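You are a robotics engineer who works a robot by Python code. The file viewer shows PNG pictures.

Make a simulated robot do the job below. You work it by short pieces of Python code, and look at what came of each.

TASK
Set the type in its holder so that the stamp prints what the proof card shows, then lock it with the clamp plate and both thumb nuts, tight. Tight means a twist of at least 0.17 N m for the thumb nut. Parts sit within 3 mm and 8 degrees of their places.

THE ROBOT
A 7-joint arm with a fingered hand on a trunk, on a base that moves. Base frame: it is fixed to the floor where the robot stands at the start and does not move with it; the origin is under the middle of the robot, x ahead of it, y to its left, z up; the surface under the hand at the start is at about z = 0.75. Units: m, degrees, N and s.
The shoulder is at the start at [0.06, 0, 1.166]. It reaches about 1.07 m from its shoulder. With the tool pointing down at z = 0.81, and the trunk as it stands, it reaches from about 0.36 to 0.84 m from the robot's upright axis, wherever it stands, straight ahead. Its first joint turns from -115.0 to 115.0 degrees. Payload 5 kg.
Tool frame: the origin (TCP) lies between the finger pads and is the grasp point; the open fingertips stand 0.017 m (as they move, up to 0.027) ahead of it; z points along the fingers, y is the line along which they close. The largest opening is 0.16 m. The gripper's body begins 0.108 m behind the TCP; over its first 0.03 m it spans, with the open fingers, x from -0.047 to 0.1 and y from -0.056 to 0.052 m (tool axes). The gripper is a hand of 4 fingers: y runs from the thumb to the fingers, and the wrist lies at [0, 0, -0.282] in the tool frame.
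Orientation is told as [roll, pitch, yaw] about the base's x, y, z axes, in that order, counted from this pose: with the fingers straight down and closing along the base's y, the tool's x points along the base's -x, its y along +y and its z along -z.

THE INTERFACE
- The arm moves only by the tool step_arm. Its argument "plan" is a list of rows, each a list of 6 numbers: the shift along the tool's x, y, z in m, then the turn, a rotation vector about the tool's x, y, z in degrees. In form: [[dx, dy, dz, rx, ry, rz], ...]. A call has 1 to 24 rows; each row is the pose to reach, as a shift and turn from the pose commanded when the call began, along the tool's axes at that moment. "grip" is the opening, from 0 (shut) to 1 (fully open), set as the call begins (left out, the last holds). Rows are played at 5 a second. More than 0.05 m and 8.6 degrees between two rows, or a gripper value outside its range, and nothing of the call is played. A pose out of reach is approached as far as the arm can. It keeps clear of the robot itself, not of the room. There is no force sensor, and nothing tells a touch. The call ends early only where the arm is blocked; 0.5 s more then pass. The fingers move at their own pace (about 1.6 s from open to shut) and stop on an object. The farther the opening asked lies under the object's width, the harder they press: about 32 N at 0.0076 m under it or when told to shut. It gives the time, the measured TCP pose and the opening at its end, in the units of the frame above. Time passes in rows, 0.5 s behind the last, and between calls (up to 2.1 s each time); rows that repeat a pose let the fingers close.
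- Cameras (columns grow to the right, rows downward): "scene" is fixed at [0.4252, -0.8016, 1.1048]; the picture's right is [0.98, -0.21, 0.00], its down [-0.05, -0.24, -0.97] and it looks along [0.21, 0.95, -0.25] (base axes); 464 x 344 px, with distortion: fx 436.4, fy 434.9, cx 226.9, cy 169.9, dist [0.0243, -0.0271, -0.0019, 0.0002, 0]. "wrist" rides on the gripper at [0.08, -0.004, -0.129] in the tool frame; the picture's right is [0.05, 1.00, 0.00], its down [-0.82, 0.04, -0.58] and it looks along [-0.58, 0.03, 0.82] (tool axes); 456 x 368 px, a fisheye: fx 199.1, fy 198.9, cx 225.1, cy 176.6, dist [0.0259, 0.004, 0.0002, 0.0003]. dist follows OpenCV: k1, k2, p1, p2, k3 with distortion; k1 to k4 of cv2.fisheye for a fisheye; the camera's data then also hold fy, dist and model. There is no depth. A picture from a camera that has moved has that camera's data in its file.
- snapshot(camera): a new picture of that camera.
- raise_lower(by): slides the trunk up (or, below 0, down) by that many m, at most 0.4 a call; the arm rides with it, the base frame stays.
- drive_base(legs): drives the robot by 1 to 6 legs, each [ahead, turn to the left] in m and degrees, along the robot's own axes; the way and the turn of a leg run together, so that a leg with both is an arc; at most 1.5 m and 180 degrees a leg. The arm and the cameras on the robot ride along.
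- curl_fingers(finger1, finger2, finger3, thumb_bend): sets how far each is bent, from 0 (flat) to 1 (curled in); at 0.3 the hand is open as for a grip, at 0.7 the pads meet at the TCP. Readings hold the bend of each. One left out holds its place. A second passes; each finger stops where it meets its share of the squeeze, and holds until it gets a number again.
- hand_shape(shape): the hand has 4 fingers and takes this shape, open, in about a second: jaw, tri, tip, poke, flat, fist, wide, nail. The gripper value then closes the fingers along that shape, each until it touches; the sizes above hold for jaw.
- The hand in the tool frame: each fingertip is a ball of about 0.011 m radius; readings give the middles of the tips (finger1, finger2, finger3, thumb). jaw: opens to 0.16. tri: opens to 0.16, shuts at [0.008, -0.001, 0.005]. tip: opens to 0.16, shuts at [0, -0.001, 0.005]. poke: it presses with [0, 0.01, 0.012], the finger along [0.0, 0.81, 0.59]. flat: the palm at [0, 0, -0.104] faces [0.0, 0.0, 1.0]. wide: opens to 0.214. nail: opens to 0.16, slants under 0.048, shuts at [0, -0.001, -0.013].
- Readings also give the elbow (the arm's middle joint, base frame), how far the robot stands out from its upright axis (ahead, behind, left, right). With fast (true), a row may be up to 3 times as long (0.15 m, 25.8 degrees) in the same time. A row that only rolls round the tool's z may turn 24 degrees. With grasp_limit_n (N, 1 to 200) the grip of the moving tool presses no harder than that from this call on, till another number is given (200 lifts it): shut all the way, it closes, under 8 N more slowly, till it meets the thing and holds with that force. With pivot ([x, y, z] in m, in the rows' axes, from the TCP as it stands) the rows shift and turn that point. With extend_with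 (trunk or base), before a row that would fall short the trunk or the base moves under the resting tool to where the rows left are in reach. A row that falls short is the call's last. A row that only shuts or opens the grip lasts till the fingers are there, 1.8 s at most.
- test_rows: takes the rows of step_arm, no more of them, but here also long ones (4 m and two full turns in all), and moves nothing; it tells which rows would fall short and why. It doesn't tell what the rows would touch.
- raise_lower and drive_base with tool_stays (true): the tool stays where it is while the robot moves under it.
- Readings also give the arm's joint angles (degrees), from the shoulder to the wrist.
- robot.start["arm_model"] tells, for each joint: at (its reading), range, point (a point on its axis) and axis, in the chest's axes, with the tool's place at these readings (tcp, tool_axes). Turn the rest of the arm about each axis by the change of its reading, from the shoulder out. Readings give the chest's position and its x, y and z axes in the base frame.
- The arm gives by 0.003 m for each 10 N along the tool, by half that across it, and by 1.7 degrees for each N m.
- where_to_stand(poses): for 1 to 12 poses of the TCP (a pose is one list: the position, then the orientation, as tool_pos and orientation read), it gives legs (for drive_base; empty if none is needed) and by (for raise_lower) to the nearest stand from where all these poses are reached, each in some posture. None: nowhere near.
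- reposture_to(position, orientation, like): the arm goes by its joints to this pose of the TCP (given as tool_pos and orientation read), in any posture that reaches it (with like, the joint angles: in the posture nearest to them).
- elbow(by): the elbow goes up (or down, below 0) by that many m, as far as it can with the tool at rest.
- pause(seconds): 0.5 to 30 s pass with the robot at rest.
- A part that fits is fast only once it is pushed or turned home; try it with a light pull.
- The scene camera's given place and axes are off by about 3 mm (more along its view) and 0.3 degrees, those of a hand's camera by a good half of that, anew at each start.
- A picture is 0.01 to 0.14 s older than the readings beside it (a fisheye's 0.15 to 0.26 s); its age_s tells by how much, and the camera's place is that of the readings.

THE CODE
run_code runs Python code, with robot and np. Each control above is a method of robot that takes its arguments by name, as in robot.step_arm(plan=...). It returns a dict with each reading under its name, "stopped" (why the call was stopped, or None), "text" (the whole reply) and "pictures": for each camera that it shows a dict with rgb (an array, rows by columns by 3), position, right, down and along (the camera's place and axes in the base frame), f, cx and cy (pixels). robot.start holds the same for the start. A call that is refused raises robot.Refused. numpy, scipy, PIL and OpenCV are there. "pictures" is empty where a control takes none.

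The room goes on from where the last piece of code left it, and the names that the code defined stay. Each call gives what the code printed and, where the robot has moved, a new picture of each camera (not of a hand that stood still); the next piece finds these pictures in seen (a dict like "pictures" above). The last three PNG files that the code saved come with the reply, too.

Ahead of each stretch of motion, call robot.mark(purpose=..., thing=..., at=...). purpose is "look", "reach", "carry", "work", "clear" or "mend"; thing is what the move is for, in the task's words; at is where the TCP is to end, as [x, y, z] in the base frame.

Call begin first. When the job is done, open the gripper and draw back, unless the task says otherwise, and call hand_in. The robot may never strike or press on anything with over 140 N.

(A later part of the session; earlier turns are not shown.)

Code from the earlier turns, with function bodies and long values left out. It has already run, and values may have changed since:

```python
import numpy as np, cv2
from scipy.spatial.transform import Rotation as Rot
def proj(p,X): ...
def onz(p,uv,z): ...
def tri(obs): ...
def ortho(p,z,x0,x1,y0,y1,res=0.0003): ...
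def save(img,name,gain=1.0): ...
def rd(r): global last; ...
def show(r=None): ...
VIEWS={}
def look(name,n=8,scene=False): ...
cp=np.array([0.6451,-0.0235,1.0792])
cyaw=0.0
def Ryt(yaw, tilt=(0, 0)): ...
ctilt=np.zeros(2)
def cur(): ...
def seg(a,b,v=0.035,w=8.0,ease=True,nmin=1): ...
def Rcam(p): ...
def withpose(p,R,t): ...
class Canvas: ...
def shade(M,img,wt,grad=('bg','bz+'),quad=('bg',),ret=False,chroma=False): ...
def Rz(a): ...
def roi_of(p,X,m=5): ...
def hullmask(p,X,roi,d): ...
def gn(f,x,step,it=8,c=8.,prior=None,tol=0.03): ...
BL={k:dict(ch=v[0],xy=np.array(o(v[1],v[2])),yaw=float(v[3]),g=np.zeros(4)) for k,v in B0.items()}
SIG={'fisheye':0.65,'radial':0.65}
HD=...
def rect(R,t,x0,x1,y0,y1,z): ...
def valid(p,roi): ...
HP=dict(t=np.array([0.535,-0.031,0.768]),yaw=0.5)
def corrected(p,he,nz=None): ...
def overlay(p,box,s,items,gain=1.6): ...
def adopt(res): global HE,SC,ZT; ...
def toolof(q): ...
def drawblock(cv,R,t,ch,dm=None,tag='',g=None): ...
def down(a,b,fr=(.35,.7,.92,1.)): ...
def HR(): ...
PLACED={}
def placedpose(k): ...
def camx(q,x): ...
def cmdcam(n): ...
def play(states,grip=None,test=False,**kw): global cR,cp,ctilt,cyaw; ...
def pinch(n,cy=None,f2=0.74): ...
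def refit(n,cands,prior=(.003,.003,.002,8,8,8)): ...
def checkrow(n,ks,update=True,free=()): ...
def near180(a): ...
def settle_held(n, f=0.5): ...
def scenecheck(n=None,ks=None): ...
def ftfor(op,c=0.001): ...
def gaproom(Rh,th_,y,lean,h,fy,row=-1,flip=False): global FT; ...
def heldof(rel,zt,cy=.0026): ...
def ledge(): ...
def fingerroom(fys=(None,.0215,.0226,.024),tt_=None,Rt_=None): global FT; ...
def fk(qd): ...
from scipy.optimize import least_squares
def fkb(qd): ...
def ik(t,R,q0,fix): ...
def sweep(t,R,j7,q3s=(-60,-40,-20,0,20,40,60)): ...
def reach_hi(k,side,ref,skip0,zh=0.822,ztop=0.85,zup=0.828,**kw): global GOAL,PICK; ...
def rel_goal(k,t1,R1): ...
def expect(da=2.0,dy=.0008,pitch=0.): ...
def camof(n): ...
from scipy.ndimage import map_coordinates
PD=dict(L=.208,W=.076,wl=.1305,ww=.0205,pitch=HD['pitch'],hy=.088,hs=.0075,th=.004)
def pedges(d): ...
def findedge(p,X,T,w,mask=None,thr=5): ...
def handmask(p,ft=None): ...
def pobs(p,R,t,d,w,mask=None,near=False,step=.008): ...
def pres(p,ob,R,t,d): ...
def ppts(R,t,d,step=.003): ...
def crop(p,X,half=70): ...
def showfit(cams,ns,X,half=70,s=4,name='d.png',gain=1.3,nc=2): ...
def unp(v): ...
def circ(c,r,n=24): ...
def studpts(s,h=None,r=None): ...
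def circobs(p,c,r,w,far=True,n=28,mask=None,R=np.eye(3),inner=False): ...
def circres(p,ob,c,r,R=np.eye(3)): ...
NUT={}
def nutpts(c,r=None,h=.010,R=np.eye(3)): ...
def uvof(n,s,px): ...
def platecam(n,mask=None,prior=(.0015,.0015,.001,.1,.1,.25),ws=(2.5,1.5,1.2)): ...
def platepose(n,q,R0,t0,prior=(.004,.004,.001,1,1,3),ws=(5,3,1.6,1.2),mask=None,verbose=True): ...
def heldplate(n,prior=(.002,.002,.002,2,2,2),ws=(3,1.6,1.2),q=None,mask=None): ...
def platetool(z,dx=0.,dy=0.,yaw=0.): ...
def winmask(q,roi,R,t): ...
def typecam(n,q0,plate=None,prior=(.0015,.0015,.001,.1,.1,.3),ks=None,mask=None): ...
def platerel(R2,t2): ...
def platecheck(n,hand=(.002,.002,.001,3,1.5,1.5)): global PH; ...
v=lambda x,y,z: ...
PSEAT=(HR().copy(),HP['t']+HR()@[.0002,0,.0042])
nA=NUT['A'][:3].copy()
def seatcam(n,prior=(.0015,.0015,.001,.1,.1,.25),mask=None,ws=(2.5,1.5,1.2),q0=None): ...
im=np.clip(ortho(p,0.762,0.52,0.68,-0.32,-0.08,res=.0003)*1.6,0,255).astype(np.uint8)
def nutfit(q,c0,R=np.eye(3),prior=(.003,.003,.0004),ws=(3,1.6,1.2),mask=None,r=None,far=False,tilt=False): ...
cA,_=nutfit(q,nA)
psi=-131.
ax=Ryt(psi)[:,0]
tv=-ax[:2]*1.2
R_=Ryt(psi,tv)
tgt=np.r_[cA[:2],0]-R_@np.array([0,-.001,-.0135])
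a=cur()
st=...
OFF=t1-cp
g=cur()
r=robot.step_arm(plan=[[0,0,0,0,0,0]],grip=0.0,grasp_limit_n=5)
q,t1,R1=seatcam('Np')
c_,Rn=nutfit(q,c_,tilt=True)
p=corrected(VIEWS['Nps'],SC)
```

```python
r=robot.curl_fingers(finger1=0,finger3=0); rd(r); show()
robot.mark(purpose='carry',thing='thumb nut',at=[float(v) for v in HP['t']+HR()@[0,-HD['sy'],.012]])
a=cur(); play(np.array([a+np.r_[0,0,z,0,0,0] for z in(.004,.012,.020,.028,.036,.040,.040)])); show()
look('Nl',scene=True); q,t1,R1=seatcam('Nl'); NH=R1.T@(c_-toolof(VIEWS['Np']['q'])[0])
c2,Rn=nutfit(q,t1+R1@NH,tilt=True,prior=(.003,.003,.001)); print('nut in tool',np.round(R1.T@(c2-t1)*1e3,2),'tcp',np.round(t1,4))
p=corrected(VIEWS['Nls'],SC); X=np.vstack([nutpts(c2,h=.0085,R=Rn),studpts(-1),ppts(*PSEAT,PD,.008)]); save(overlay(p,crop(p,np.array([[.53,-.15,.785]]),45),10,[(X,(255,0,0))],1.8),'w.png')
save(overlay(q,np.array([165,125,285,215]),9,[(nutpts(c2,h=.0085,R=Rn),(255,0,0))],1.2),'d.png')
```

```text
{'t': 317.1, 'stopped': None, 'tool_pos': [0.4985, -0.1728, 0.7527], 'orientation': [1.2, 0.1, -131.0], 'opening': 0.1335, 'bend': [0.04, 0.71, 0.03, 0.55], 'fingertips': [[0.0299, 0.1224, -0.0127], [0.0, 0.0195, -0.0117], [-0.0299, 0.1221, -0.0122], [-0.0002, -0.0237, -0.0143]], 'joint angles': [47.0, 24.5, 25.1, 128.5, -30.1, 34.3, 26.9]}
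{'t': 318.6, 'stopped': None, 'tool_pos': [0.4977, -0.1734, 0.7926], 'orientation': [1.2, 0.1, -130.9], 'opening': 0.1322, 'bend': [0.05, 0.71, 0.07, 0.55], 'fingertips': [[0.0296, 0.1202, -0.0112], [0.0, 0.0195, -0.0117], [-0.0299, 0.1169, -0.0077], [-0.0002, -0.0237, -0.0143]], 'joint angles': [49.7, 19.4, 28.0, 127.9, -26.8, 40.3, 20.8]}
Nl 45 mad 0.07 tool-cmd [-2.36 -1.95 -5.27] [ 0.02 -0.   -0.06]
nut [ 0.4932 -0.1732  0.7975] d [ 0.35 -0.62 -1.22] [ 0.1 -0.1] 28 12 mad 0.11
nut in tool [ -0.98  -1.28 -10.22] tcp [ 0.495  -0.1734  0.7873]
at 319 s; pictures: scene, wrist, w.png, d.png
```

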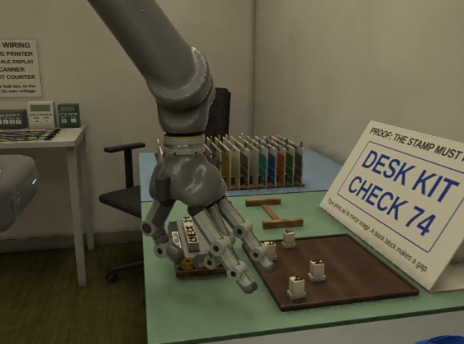

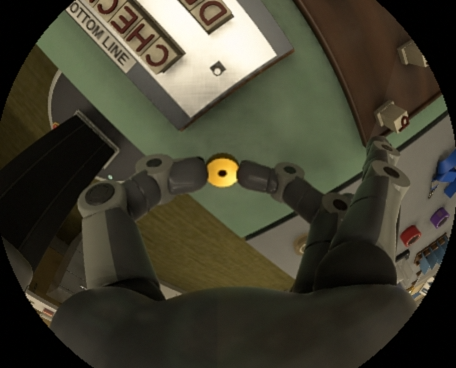

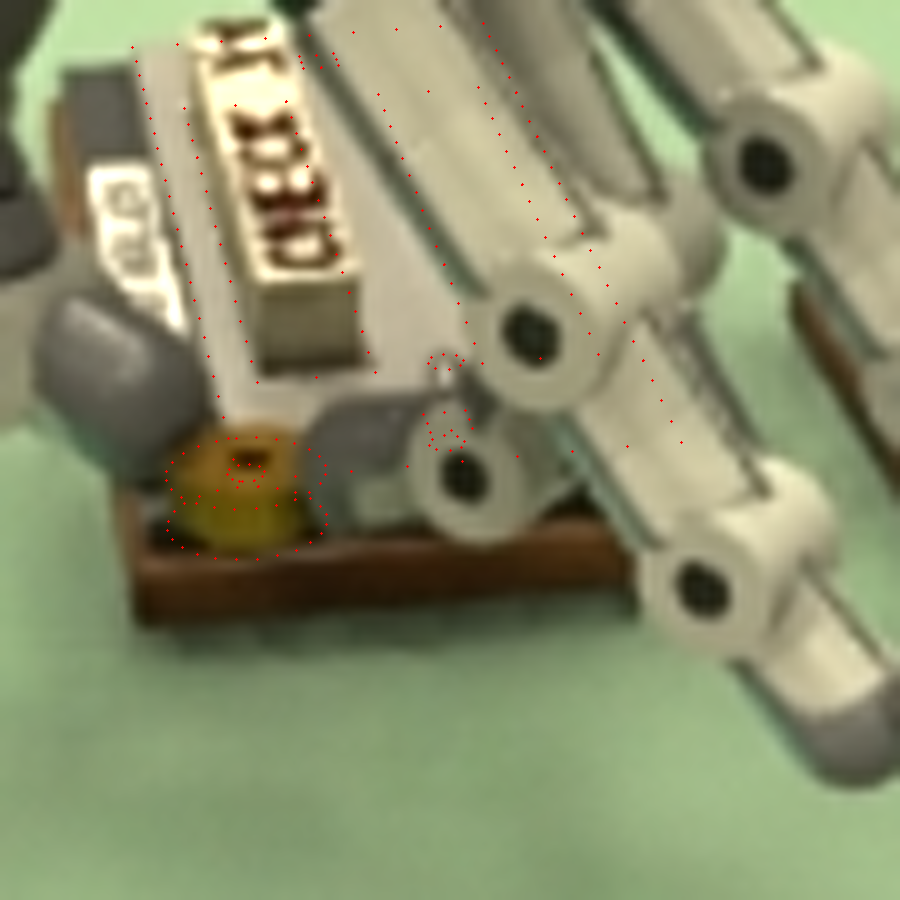

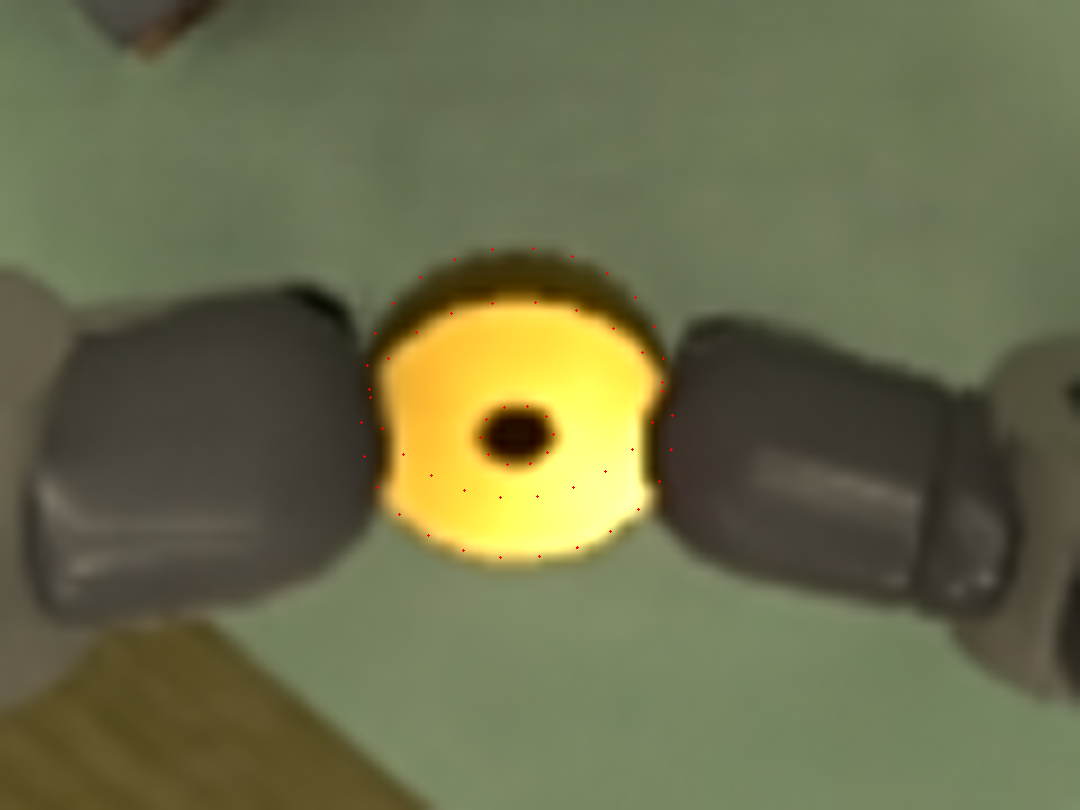

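```python
NH=np.array([-.0009,-.0013,-.0106]); NR=Ryt(cyaw,ctilt).T   # nut top centre and level, in the tool frame
def stud(s,z=None): return HP['t']+HR()@[0,s*HD['sy'],HD['sh'] if z is None else z]
NTH=.0083
def nuttool(s,gap,psi,tilt=1.2):
    tv=-Ryt(psi)[:2,0]*tilt; R=Ryt(psi,tv); return np.r_[stud(s)+[0,0,NTH+gap]-R@NH-OFF,psi,tv]
OFF=np.array([-.0013,-.0016,-.001]); g=nuttool(-1,.004,-84); a=cur()
st=[]
for fp,fr,z in((.03,.1,.002),(.12,.27,.004),(.27,.44,.005),(.46,.61,.005),(.66,.78,.005),(.84,.92,.004),(.96,1,.002),(1,1,-.001)):
    s=a+(g-a)*np.r_[fp,fp,0,fr,fr,fr]; s[2]=a[2]+z; st.append(s)
print(np.round(g,4)); play(np.array(st+[g]*4)); show()
def nutcheck(n,s,mask=None):
    global NH
    look(n,scene=True); q=typecam(n,cmdcam(n)); t1,R1=toolof(q)
    c2,Rn=nutfit(q,t1+R1@NH,tilt=True,prior=(.003,.003,.0005)); print('nut in tool',np.round(R1.T@(c2-t1)*1e3,2),'nut top - stud tip',np.round(HR().T@(c2-stud(s))*1e3,2))
    p=corrected(VIEWS[n+'s'],SC); X=np.vstack([nutpts(c2,h=NTH,R=Rn),studpts(s)]); save(overlay(p,crop(p,stud(s)[None],25),18,[(X,(255,0,0))],1.8),'w.png')
    save(overlay(q,np.array([165,110,285,215]),9,[(nutpts(c2,h=NTH,R=Rn),(255,0,0)),(studpts(s),(0,255,255)),(ppts(*PSEAT,PD),(0,255,0))],1.1),'d.png'); return q,t1,R1,c2,Rn
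q,t1,R1,c2,Rn=nutcheck('Nc',-1); seatcam('Nc');
```

```text
[  0.5371  -0.1137   0.7896 -84.       0.1254  -1.1934]
{'t': 321.1, 'stopped': None, 'tool_pos': [0.5365, -0.1143, 0.7881], 'orientation': [1.2, 0.2, -84.0], 'opening': 0.1322, 'bend': [0.05, 0.71, 0.07, 0.55], 'fingertips': [[0.0296, 0.1202, -0.0112], [0.0, 0.0195, -0.0117], [-0.0299, 0.1169, -0.0077], [-0.0002, -0.0237, -0.0143]], 'joint angles': [50.3, 24.1, 39.0, 125.0, -35.0, 43.2, -12.0]}
Nc 11 letters; rms 17.4 tool-cmd [-1.83 -0.92 -0.46] [ 0.15  0.4  -0.  ]
nut [ 0.5338 -0.1155  0.7995] d [-0.08  0.17 -0.16] [1.4 1.7] 24 12 mad 0.13
nut in tool [ -0.73  -1.37 -10.44] nut top - stud tip [-0.55  0.81 12.69]
Nc 48 mad 0.15 tool-cmd [-2.41 -1.99 -1.08] [ 0.08  0.   -0.16]
at 321 s; pictures: scene, wrist, w.png, d.png
```

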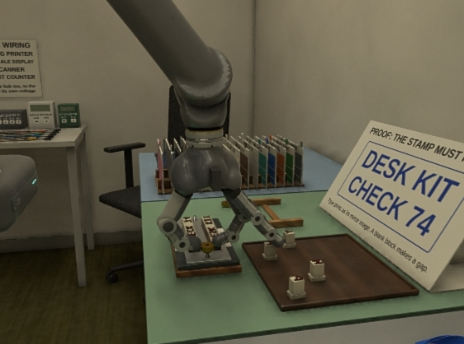

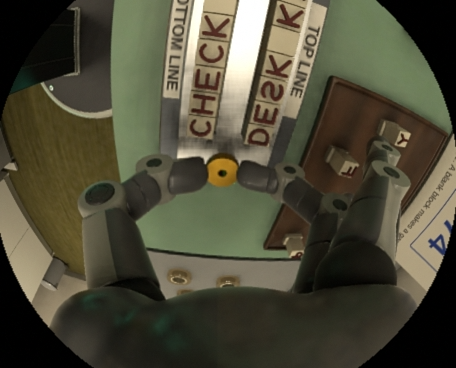

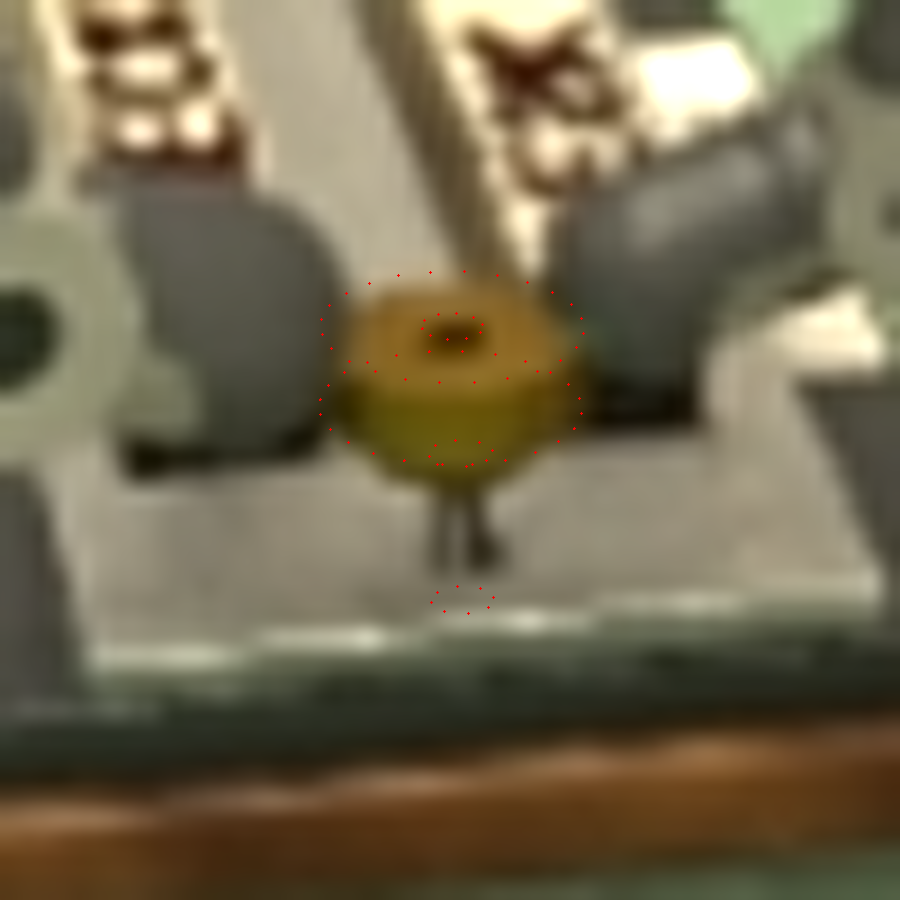

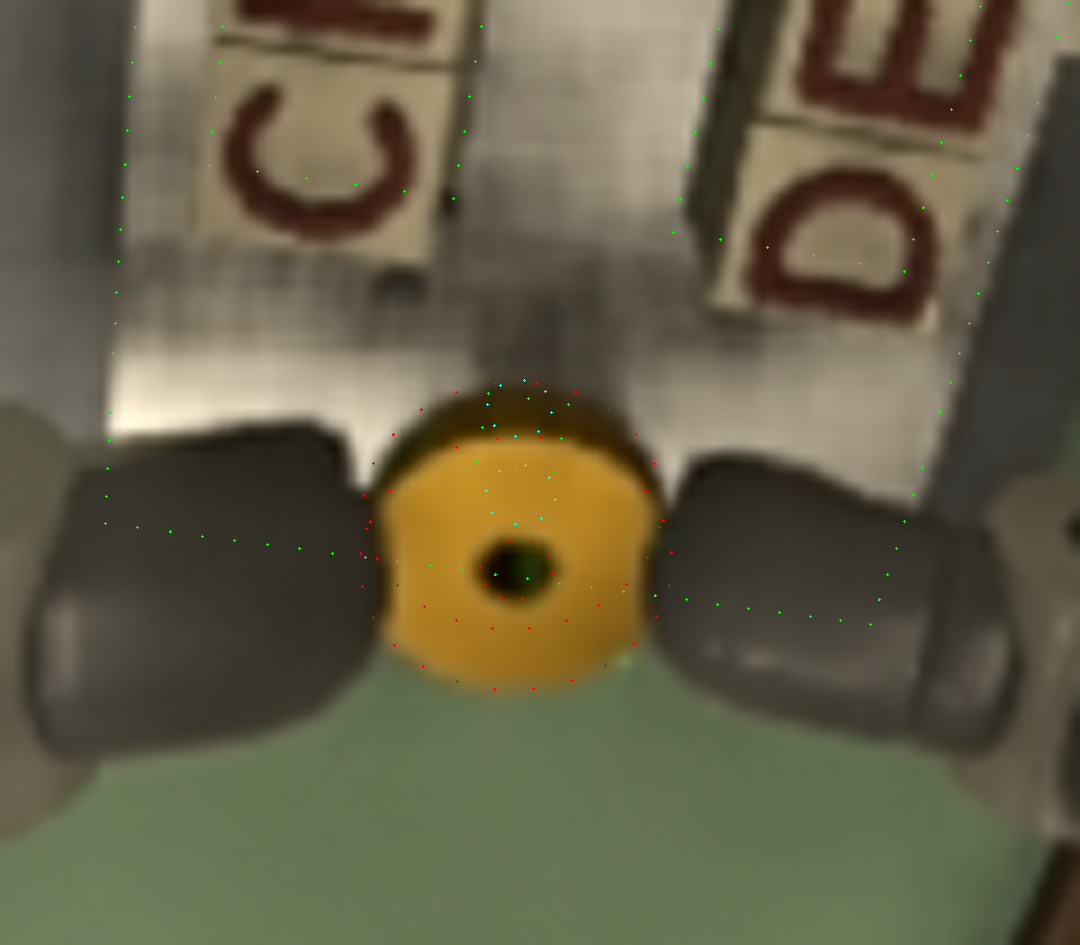

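```python
def letterfit(q,k,free=(1,1,1)):
    b=PLACED[k]; R,t=placedpose(k); V=rect(R,t,-.0086,.0086,-.0072,.0072,.0005); roi=roi_of(q,V,3); wt=hullmask(q,V,roi,0).astype(float)*valid(q,roi); img=q['rgb'][roi[1]:roi[3],roi[0]:roi[2]]
    def f(z):
        cv=Canvas(q,roi); drawblock(cv,R@Rz(z[2]),t+HR()@[z[0],z[1],0],BL[k]['ch']); M=cv.maps(SIG[q['model']]); M={'ink':M['ink'],'bg':1-M['ink']}
        return shade(M,img,wt,grad=('bg',),quad=())[wt.ravel()>0]
    z,r,sd=gn(f,np.zeros(3),[1.5e-4,1.5e-4,.5],it=8,c=12); return z,np.sqrt((r**2).mean())
def tipfit(q,c0,r=.0022):
    c=c0.copy()
    for w in(2.2,1.4,1.1):
        ob=circobs(q,c,r,w,far=False,n=16)
        u=least_squares(lambda u:np.r_[circres(q,ob,c+[u[0],u[1],0],u[2]),(u[2]-.0022)/.0005*.2],[0,0,r],x_scale=1e-3,loss='soft_l1',f_scale=.3).x; c=c+[u[0],u[1],0]; r=u[2]
    return c,r
ims=[]
for n in('Nh','Na','Np','Nl','Pd','Nc'):
    q=camof(n); t0,R0_=VIEWS[n]['cmd']; q=withpose(q,Rcam(cmdcam(n)),q['position']) if n=='Nc' else q
    L={}
    for k in('C1','H','D','E2'):
        uv=proj(q,placedpose(k)[1])
        if uv[1]>14 and np.hypot(*(uv-[q['cx'],q['cy']]))<205: L[k]=letterfit(q,k)
    txt={k:np.round(v[0]*[1e3,1e3,1],2).tolist()+[round(v[1])] for k,v in L.items()}
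    if n!='Nc':
        c,r=tipfit(q,stud(-1)); print(n,np.round(HR().T@(q['position']-stud(-1))*1e3),'tip',np.round(HR().T@(c-stud(-1))*1e3,2)[:2],'r %.2f'%(r*1e3),txt)
        ims.append(overlay(q,crop(q,c[None],14),10,[(circ(c,r,12),(255,0,0)),(ppts(*PSEAT,PD,.002),(0,255,0)),(circ(c-[0,0,.001],.003,12),(0,255,255))],1.0))
    else: print(n,txt)
save(np.hstack(ims),'d.png')
```

```text
Nh [-29.  21. 128.] tip [ 0.07 -1.52] r 2.32 {'C1': [-0.61, -1.46, -0.42, 23], 'D': [-0.63, -1.44, -0.8, 18]}
Na [10.  5. 94.] tip [-1.16 -1.21] r 2.33 {'C1': [-0.31, -1.56, -0.75, 19], 'H': [-0.15, -1.88, -0.74, 17]}
Np [10.  7. 92.] tip [-0.51 -1.15] r 1.96 {'C1': [-0.21, -1.6, -1.11, 17], 'H': [-0.05, -1.88, -0.75, 16]}
Nl [  8.   7. 128.] tip [-1.29 -1.14] r 2.35 {'C1': [-0.64, -1.65, -0.6, 20], 'H': [-0.7, -1.94, -0.34, 18]}
Pd [ -4. 169. 163.] tip [2.13 0.88] r 0.48 {'C1': [-0.35, -0.19, 0.29, 10], 'H': [-0.54, -0.21, 0.19, 13], 'D': [-0.04, 0.46, -1.29, 6], 'E2': [-0.09, 0.02, -0.67, 8]}
Nc {'C1': [-0.62, -0.99, -1.06, 14], 'H': [-0.65, -1.11, -0.5, 13], 'D': [-0.4, -0.9, 0.85, 11], 'E2': [-0.55, -0.85, 0.31, 12]}
at 321 s; pictures: d.png
```

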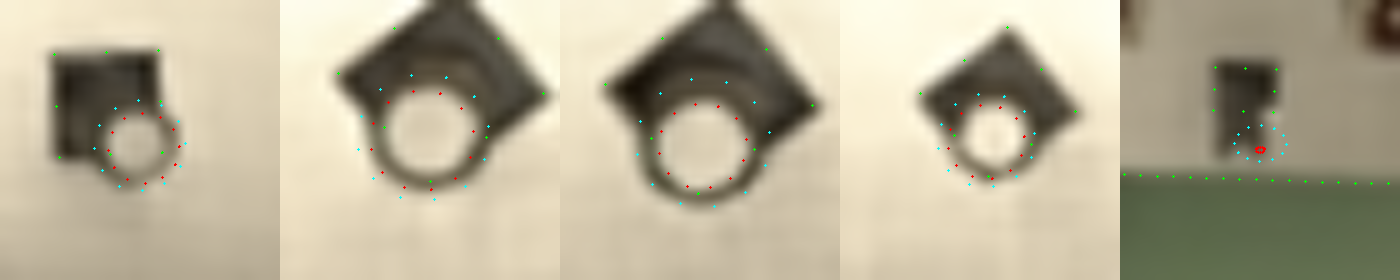

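```python
def tipfit2(q,c0,dbg=None):
    roi=roi_of(q,circ(c0,.0032),3); img=q['rgb'][roi[1]:roi[3],roi[0]:roi[2]]; best=None
    def M(u):
        cv=Canvas(q,roi); c=c0+[u[0],u[1],0]; x,y,lam=cv.plane(np.eye(3),c); m=np.clip((u[2]-np.hypot(x,y))/lam*cv.k+.5,0,1).astype(np.float32)
        cv.paint([(m,'disc')]); return cv.maps(SIG['fisheye'])
    u=np.array([0,0,.0019])
    for it in range(3):
        wt=hullmask(q,circ(c0+[u[0],u[1],0],.00255),roi,0).astype(float)
        u,r,sd=gn(lambda u:shade(M(u),img,wt,grad=('bg',),quad=())[wt.ravel()>0],u,[1e-4,1e-4,1e-4],it=6,c=15)
    return c0+[u[0],u[1],0],u[2]
ims=[]; OBS={}
for n,px in(('Nh',(138,146)),('Na',(150,133)),('Np',(141,146)),('Nl',(155,134))):
    q=camof(n); c,r=tipfit(q,stud(-1)); b=crop(q,c[None],14); uv=b[:2]+(np.array(px)+.5)/10-.5
    c,r=tipfit2(q,onz(q,uv,stud(-1)[2])); uv=proj(q,c); ims.append(overlay(q,crop(q,c[None],14),10,[(circ(c,r,12),(255,0,0))],1.0))
    # camera: orientation as commanded, place from the letters
    q=withpose(q,Rcam(cmdcam(n)),q['position']); q=camx(q,np.r_[.0005,.0015,0,0,0,0])
    L={k:letterfit(q,k)[0] for k in('C1','H','D','E2') if proj(q,placedpose(k)[1])[1]>14 and np.hypot(*(proj(q,placedpose(k)[1])-[q['cx'],q['cy']]))<205}
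    tip=HR().T@(onz(q,uv,stud(-1)[2])-stud(-1)); OBS[n]=(q,uv)
    print(n,'r %.2f'%(r*1e3),'tip',np.round(tip[:2]*1e3,2),{k:np.round(v[:2]*1e3,2).tolist() for k,v in L.items()},'tip-C',np.round((tip[:2]-L['C1'][:2])*1e3,2))
save(np.hstack(ims),'d.png')
```

```text
Nh r 1.79 tip [-0.05  0.5 ] {'C1': [-0.14, 0.09], 'D': [-0.16, 0.2]} tip-C [0.09 0.4 ]
Na r 1.98 tip [-0.04  0.45] {'C1': [-0.06, -0.16], 'H': [-0.08, -0.5]} tip-C [0.02 0.61]
Np r 1.98 tip [0.1  0.38] {'C1': [0.02, -0.27], 'H': [-0.03, -0.6]} tip-C [0.08 0.65]
Nl r 1.93 tip [-0.08  0.35] {'C1': [-0.21, -0.22], 'H': [-0.25, -0.52]} tip-C [0.13 0.57]
at 321 s; pictures: d.png
```

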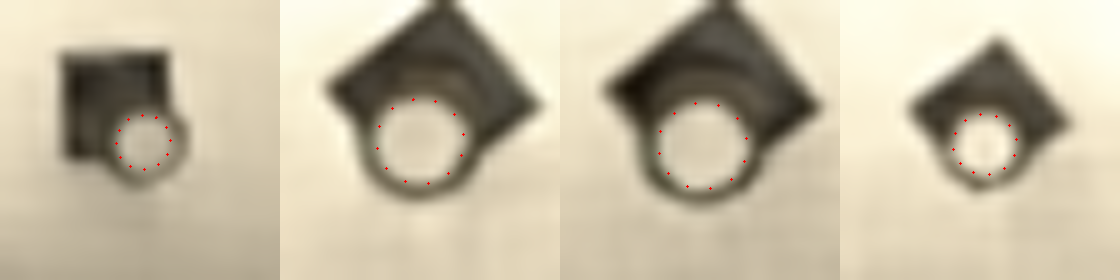

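```python
SOFF={-1:np.array([.00008,.00050,0])}   # stud tip relative to the end letters
ENDK={-1:('C1','D','H','E2'),1:('4','T','7','I')}
def lettercam(n,s):
    q=cmdcam(n); ks=[k for k in ENDK[s] if proj(q,placedpose(k)[1])[1]>12]
    for it in range(2):
        L={k:letterfit(q,k)[0][:2] for k in ks}; d=np.mean([L[k] for k in ks[:2]],0); q=camx(q,np.r_[-HR()@np.r_[d,0],0,0,0])
    print('letters left',{k:np.round((v-d)*1e3,2).tolist() for k,v in L.items()}); return q
def darkspot(p,X,rad=2.6):
    uv=proj(p,X); g=p['rgb'].astype(float)@[.5,.4,.1]
    for it in range(4):
        u,v=np.meshgrid(np.arange(-5,5.01,.2),np.arange(-4,4.01,.2)); val=map_coordinates(g,[uv[1]+v,uv[0]+u],order=3); m=(u/(rad*1.25))**2+(v/(rad*.8))**2<1
        w=np.maximum(0,np.percentile(val[m],65)-val)*m; uv=uv+[(w*u).sum()/w.sum(),(w*v).sum()/w.sum()]
    return uv
def nutcheck(n,s,new=True):
    if new: look(n,scene=True)
    q=lettercam(n,s); VIEWS[n]['q']=q; t1,R1=toolof(q); tip=stud(s)+HR()@SOFF[s]
    c2,Rn=nutfit(q,t1+R1@NH,tilt=True,prior=(.003,.003,.0002)); print('tool-cmd',np.round((t1-VIEWS[n]['cmd'][0])*1e3,2),'nut in tool',np.round(R1.T@(c2-t1)*1e3,2),'| nut top - stud tip',np.round(HR().T@(c2-tip)*1e3,2))
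    p=corrected(VIEWS[n+'s'],SC); uv=darkspot(p,c2); X,r=tri([(q,proj(q,c2)),(p,uv)]); print('triangulated - stud tip',np.round(HR().T@(X-tip)*1e3,2),r)
    save(overlay(p,crop(p,stud(s)[None],25),18,[(np.vstack([nutpts(c2,h=NTH,R=Rn),studpts(s)]),(255,0,0)),(X[None],(0,255,255))],1.8),'w.png')
    save(overlay(q,np.array([165,110,285,215]),9,[(nutpts(c2,h=NTH,R=Rn),(255,0,0)),(studpts(s),(0,255,255))],1.1),'d.png'); return q,t1,R1,c2,X
q,t1,R1,c2,X=nutcheck('Nc',-1,False)
# the same for the nut on the table, as a check of the scene camera
pA=corrected(VIEWS['Nhs'],SC); qh=OBS['Nh'][0]; ch,_=nutfit(qh,cA); print(tri([(qh,proj(qh,ch)),(pA,darkspot(pA,ch))]))
qa=OBS['Na'][0]; ca,_=nutfit(qa,cA); print(tri([(qa,proj(qa,ca)),(pA,darkspot(pA,ch))]),tri([(qa,proj(qa,ca)),(qh,proj(qh,ch))]))
```

```text
letters left {'C1': [-0.09, -0.04], 'D': [0.09, 0.04], 'H': [-0.13, -0.18], 'E2': [-0.05, 0.13]}
nut [ 0.5339 -0.1157  0.7991] d [-0.1   0.25 -0.03] [1.4 1.3] 24 12 mad 0.13
tool-cmd [-1.67 -1.22 -1.  ] nut in tool [ -0.64  -1.37 -10.57] | nut top - stud tip [-0.55  0.13 12.27]
triangulated - stud tip [-0.56 -0.32 11.58] [array([-0.12, -0.03]), array([ 0.05, -0.01])]
nut [ 0.4955 -0.172   0.7622] d [0.69 1.61 0.21] [-0.  0.] 36 12 mad 0.11
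(array([ 0.49544755, -0.17213018,  0.76194764]), [array([-0.03,  0.  ]), array([ 0.02, -0.  ])])
nut [ 0.496  -0.1718  0.7624] d [1.24 1.79 0.46] [-0.  0.] 36 12 mad 0.11
(array([ 0.49560727, -0.17210853,  0.76186259]), [array([-0.24,  0.13]), array([0.12, 0.03])]) (array([ 0.49540106, -0.17266629,  0.76087846]), [array([0.01, 0.02]), array([-0.  , -0.02])])
at 321 s; pictures: w.png, d.png
```

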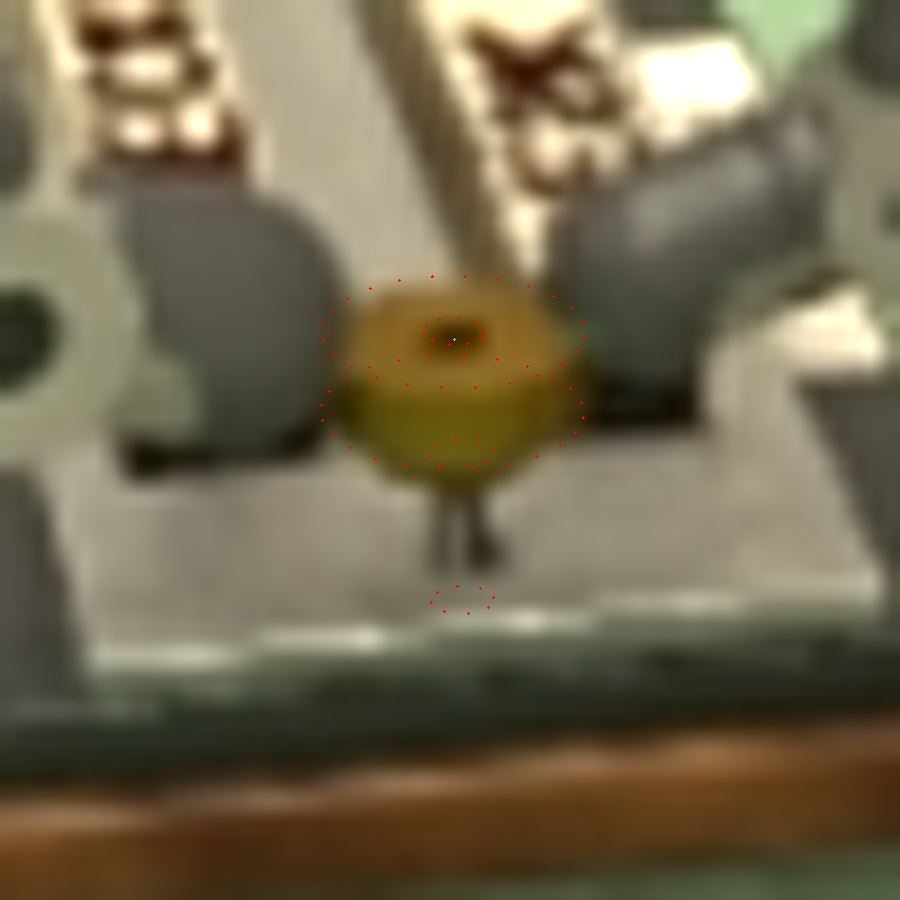

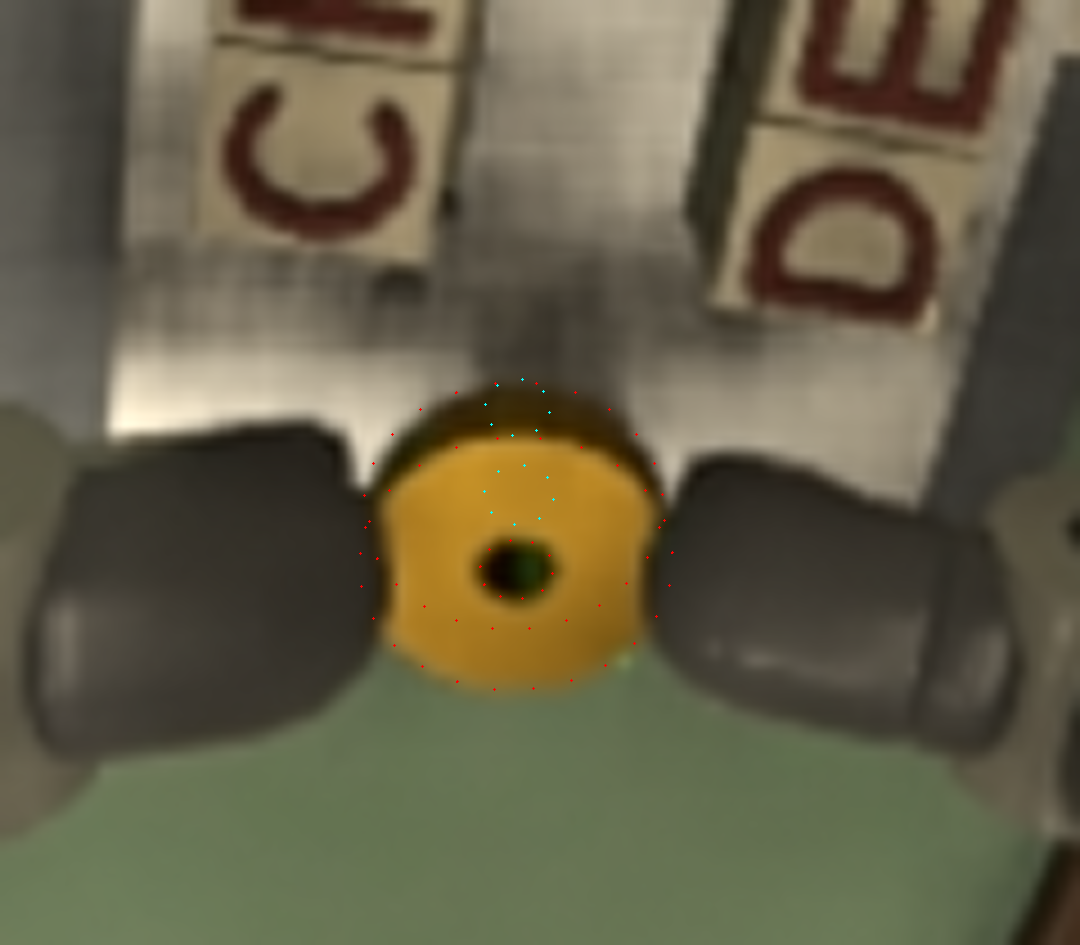

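```python
NTH=.0098; NH=R1.T@(X-t1); print(NH)
a=cur(); v=lambda x,y,z:a+np.r_[HR()@[x,y,z],0,0,0]
play(np.array([v(.00045,.0001,-.0003),v(.00045,.0001,-.0015),v(.00045,.0001,-.003)]+[v(.00045,.0001,-.0045)]*4)); show()
q,t1,R1,c2,X=nutcheck('Nd',-1)
```

```text
[-0.00108336 -0.00144202 -0.00988741]
{'t': 322.6, 'stopped': None, 'tool_pos': [0.5374, -0.1155, 0.7855], 'orientation': [1.2, 0.2, -83.9], 'opening': 0.1372, 'bend': [0.01, 0.72, 0.05, 0.55], 'fingertips': [[0.0297, 0.1262, -0.0158], [0.0001, 0.0172, -0.0135], [-0.03, 0.1208, -0.0118], [0.0003, -0.0237, -0.0144]], 'joint angles': [49.9, 24.6, 38.5, 124.7, -35.4, 43.0, -11.7]}
letters left {'C1': [0.17, -0.03], 'D': [-0.17, 0.03], 'H': [0.21, -0.38], 'E2': [-0.35, -0.09]}
nut [ 0.5347 -0.1148  0.7938] d [-0.78  3.43 -0.12] [ 1.5 -4.9] 21 7 mad 0.31
tool-cmd [-0.59 -3.39 -1.  ] nut in tool [ 2.41 -1.86 -9.78] | nut top - stud tip [0.17 1.04 6.97]
triangulated - stud tip [ 0.   -0.08  5.13] [array([-0.51, -0.15]), array([ 0.22, -0.04])]
at 323 s; pictures: scene, wrist, w.png, d.png
```

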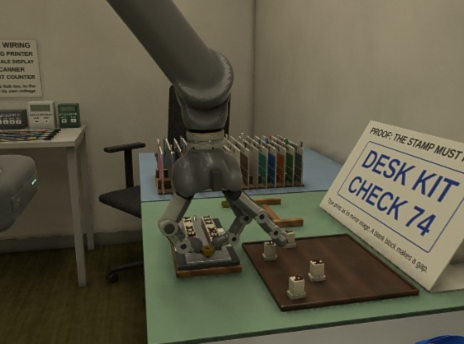

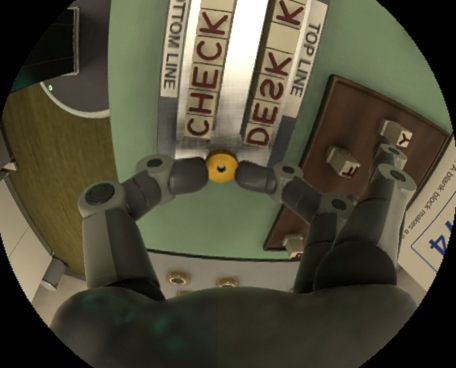

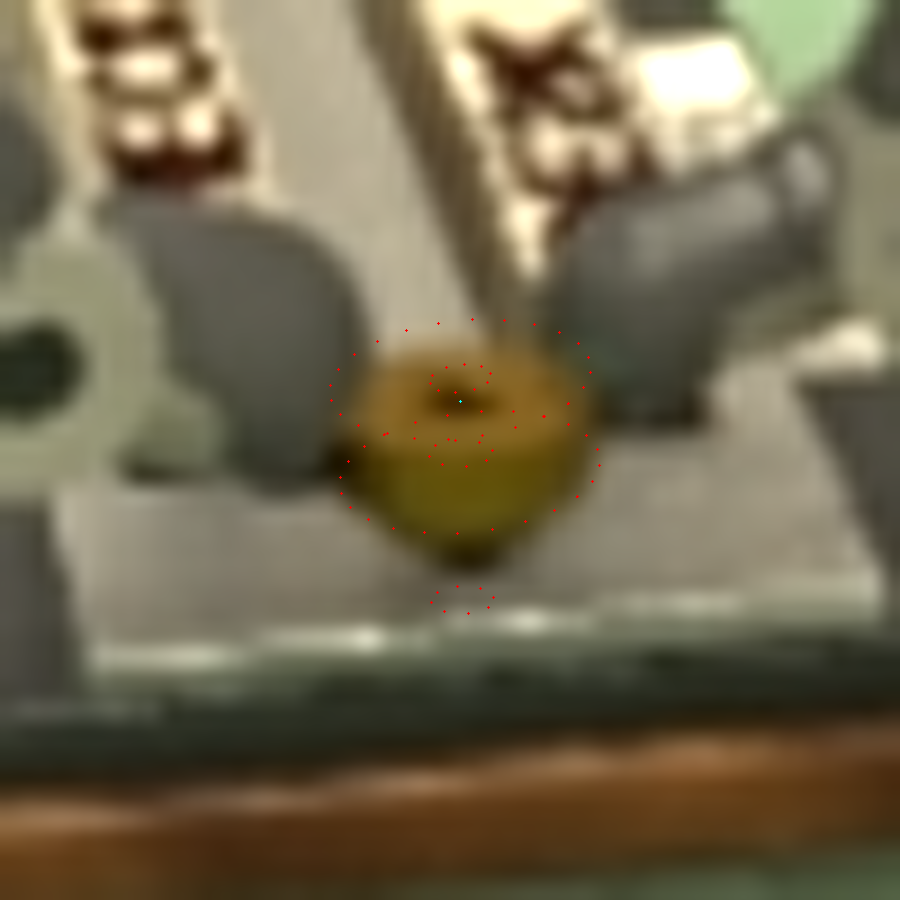

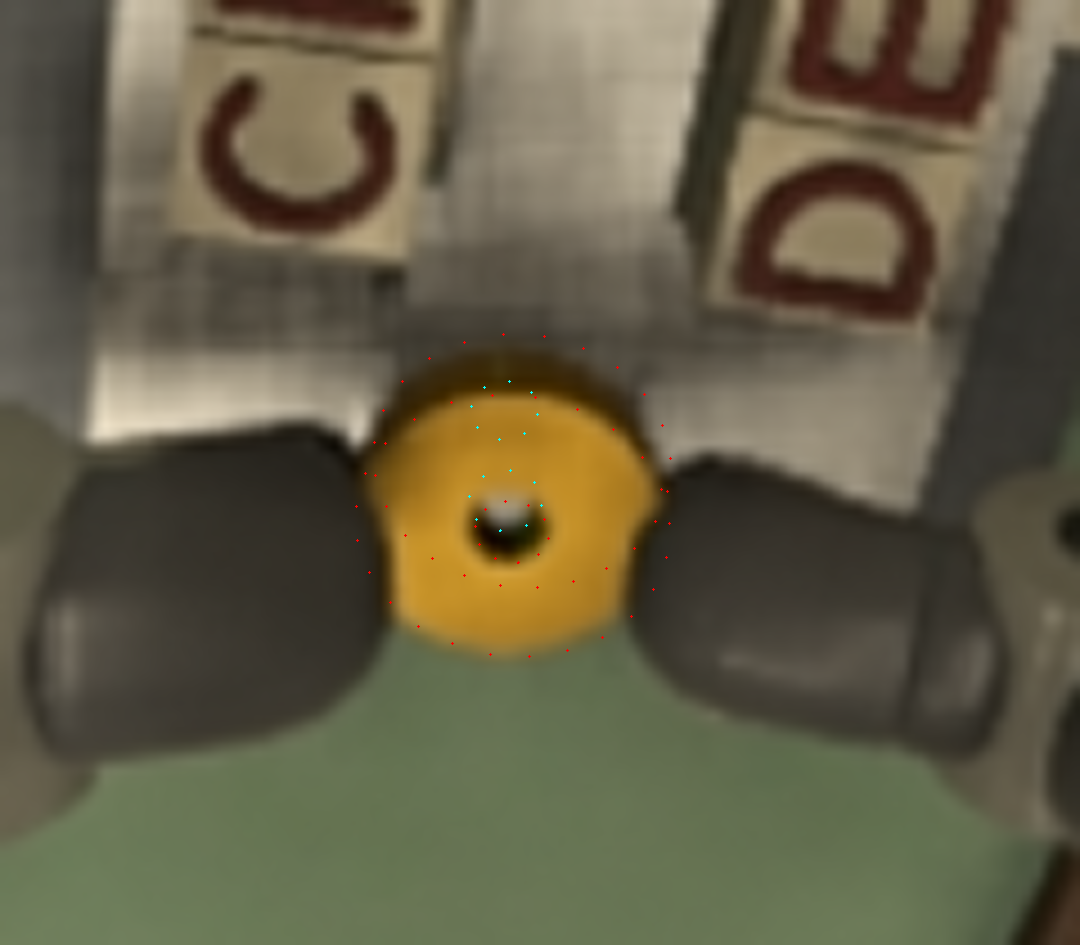

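```python
robot.mark(purpose='clear',thing='thumb nut',at=[float(x) for x in cp])
r=robot.step_arm(plan=[[0,0,0,0,0,0]]*3,grip=0.22); rd(r); show()
NH=NH+[.001,0,.002]; q,t1,R1,c2,X=nutcheck('Ne',-1)
```

```text
{'t': 324.4, 'stopped': None, 'tool_pos': [0.5389, -0.1157, 0.7866], 'orientation': [1.2, 0.2, -84.0], 'opening': 0.0349, 'bend': [0.01, 0.66, 0.01, 0.51], 'fingertips': [[0.0301, 0.1249, -0.0149], [0.0002, 0.0278, -0.0115], [-0.0299, 0.1247, -0.0149], [0.0, -0.0308, -0.0142]], 'joint angles': [49.8, 24.8, 38.4, 124.8, -35.5, 42.7, -11.5]}
letters left {'C1': [-0.11, -0.1], 'D': [0.11, 0.1], 'H': [-0.14, -0.22], 'E2': [-0.11, 0.12]}
nut [ 0.5345 -0.116   0.7921] d [-0.69  0.49  0.22] [-0.2 -0.9] 33 10 mad 0.13
tool-cmd [-0.79 -2.69 -1.  ] nut in tool [ 0.48 -2.08 -8.12] | nut top - stud tip [ 0.01 -0.2   5.3 ]
triangulated - stud tip [-0.01 -0.23  5.25] [array([-0.03, -0.01]), array([ 0.01, -0.  ])]
at 324 s; pictures: scene, wrist, w.png, d.png
```

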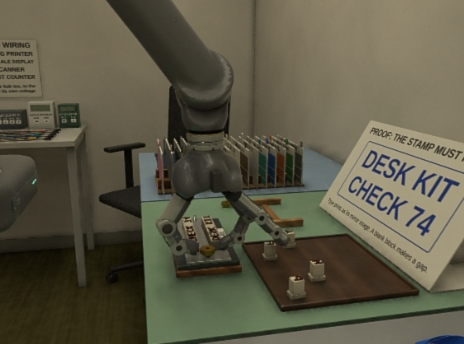

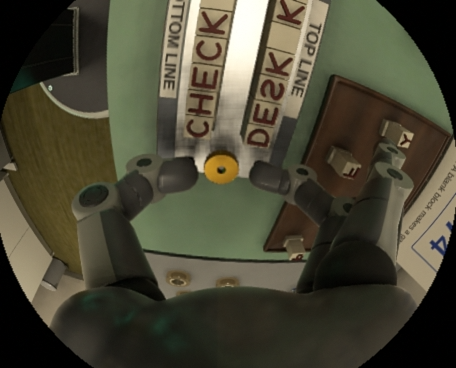

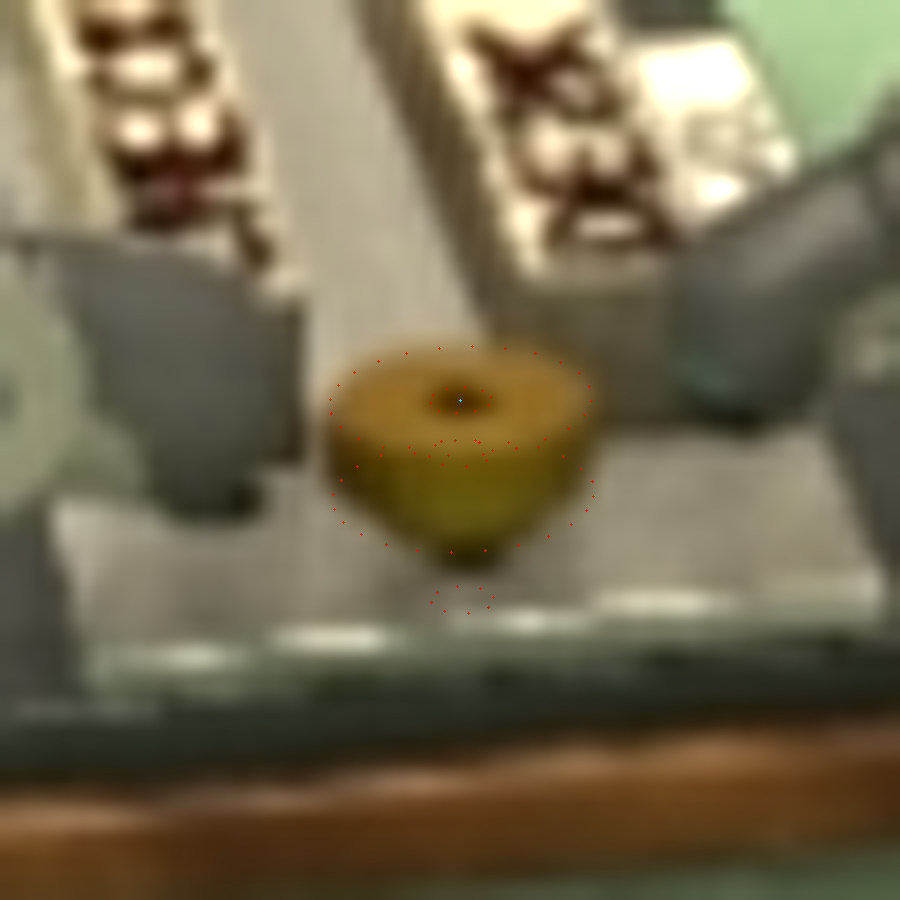

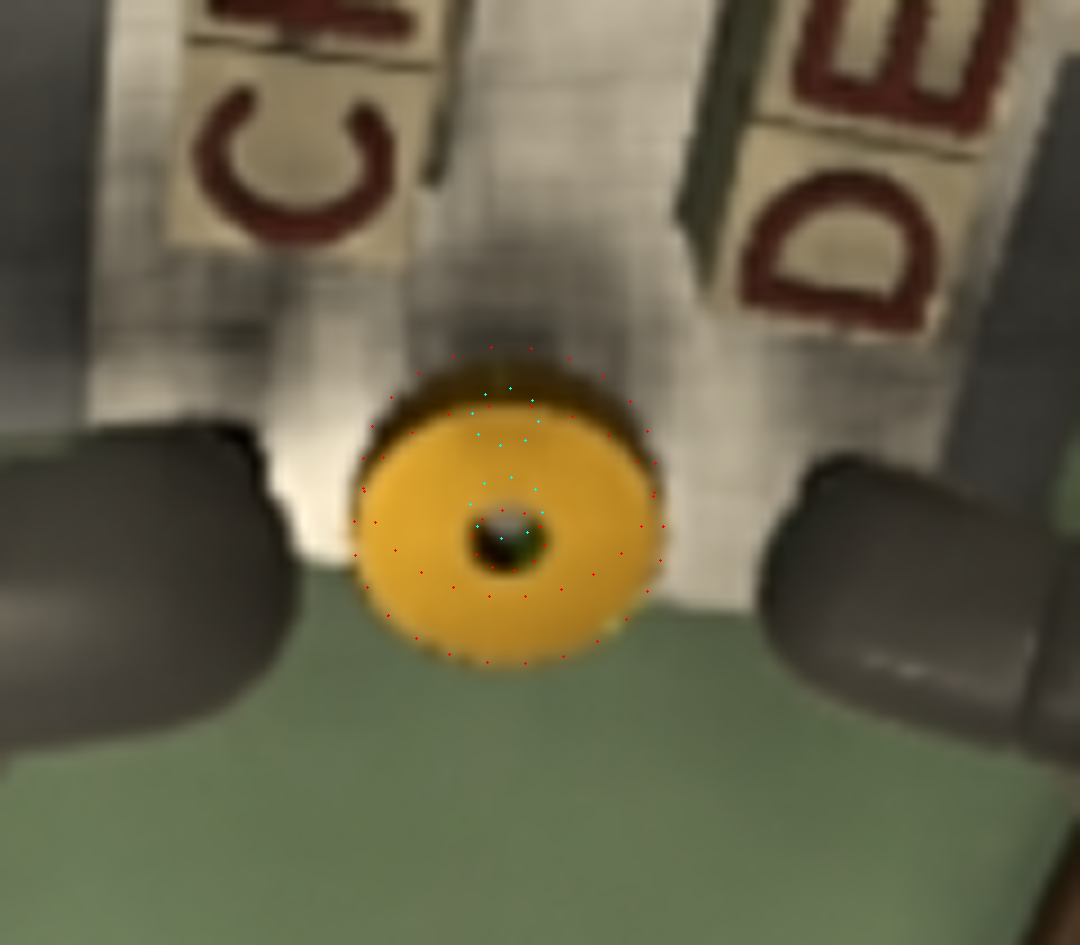

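```python
ZN={-1:float(X[2])}; AX={-1:(stud(-1)+HR()@[0,.0004,0])[:2]}
OFF=np.array([-.0011,-.0018,-.0012]); TH=np.array([0,-.0918,.0042]); SPSI,STILT=-88.,4.
def spinstate(s,ang,rho,h):
    tv=-Ryt(SPSI)[:2,0]*STILT; R=Ryt(SPSI,tv); c=np.r_[AX[s]+rho*np.array([np.cos(np.radians(ang)),np.sin(np.radians(ang))]),h+.012]
    return np.r_[c-R@TH-OFF,SPSI,tv]
g=spinstate(-1,-90,.0085,ZN[-1]+.004); a=cur()
robot.mark(purpose='reach',thing='thumb nut',at=[float(x) for x in g[:3]])
up_=a.copy(); up_[2]=0.812; play(np.array([a+(up_-a)*.35,up_]))
hv=g.copy(); hv[2]=g[2]+.012; S=seg(up_,hv,v=.022); S[:,2]=np.maximum(S[:,2],np.r_[.822,[.828]*(len(S)-2),hv[2]]); st=np.vstack([S,down(hv,g,(.6,1,1,1,1))]); print(np.round(st,3))
play(st,grip=1.0,grasp_limit_n=12); show()
look('Sa',scene=True); p=corrected(VIEWS['Sas'],SC); R_=Ryt(cyaw,ctilt); tb_=cp+OFF+R_@np.array(last['fingertips'][3])
def ballpts(p,c,r,n=24):
    v=c-p['position']; v/=np.linalg.norm(v); e1=np.cross(v,[0,0,1.]); e1/=np.linalg.norm(e1); e2=np.cross(v,e1); a=np.arange(n)*2*np.pi/n; return c+r*(np.outer(np.cos(a),e1)+np.outer(np.sin(a),e2))
nt=np.r_[AX[-1],ZN[-1]]
save(overlay(p,crop(p,nt[None]+[0,0,.01],25),18,[(nutpts(nt,h=.007),(255,0,0)),(ballpts(p,tb_,.012),(0,255,255))],1.8),'w.png')
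q=cmdcam('Sa'); save(overlay(q,crop(q,nt[None],45),10,[(nutpts(nt,h=.007),(255,0,0)),(ballpts(q,tb_,.012),(0,255,255))],1.3),'d.png')
```

```text
[[  0.543  -0.114   0.822 -84.264   0.126  -1.378]
 [  0.555  -0.115   0.828 -84.8     0.128  -1.754]
 [  0.573  -0.116   0.828 -85.6     0.131  -2.315]
 [  0.591  -0.117   0.828 -86.4     0.134  -2.876]
 [  0.609  -0.118   0.828 -87.2     0.137  -3.437]
 [  0.621  -0.119   0.831 -87.736   0.139  -3.812]
 [  0.627  -0.119   0.832 -88.      0.14   -3.998]
 [  0.627  -0.119   0.825 -88.      0.14   -3.998]
 [  0.627  -0.119   0.82  -88.      0.14   -3.998]
 [  0.627  -0.119   0.82  -88.      0.14   -3.998]
 [  0.627  -0.119   0.82  -88.      0.14   -3.998]
 [  0.627  -0.119   0.82  -88.      0.14   -3.998]]
{'t': 327.7, 'stopped': None, 'tool_pos': [0.6271, -0.1198, 0.818], 'orientation': [4.1, 0.1, -87.8], 'opening': 0.1589, 'bend': [0.01, 0.3, 0.01, 0.3], 'fingertips': [[0.0301, 0.1249, -0.0149], [-0.0002, 0.0903, 0.006], [-0.0299, 0.1247, -0.0149], [0.0001, -0.0935, 0.0045]], 'joint angles': [44.7, 29.4, 37.6, 110.6, -37.8, 51.0, -9.6]}
at 328 s; pictures: scene, wrist, w.png, d.png
```

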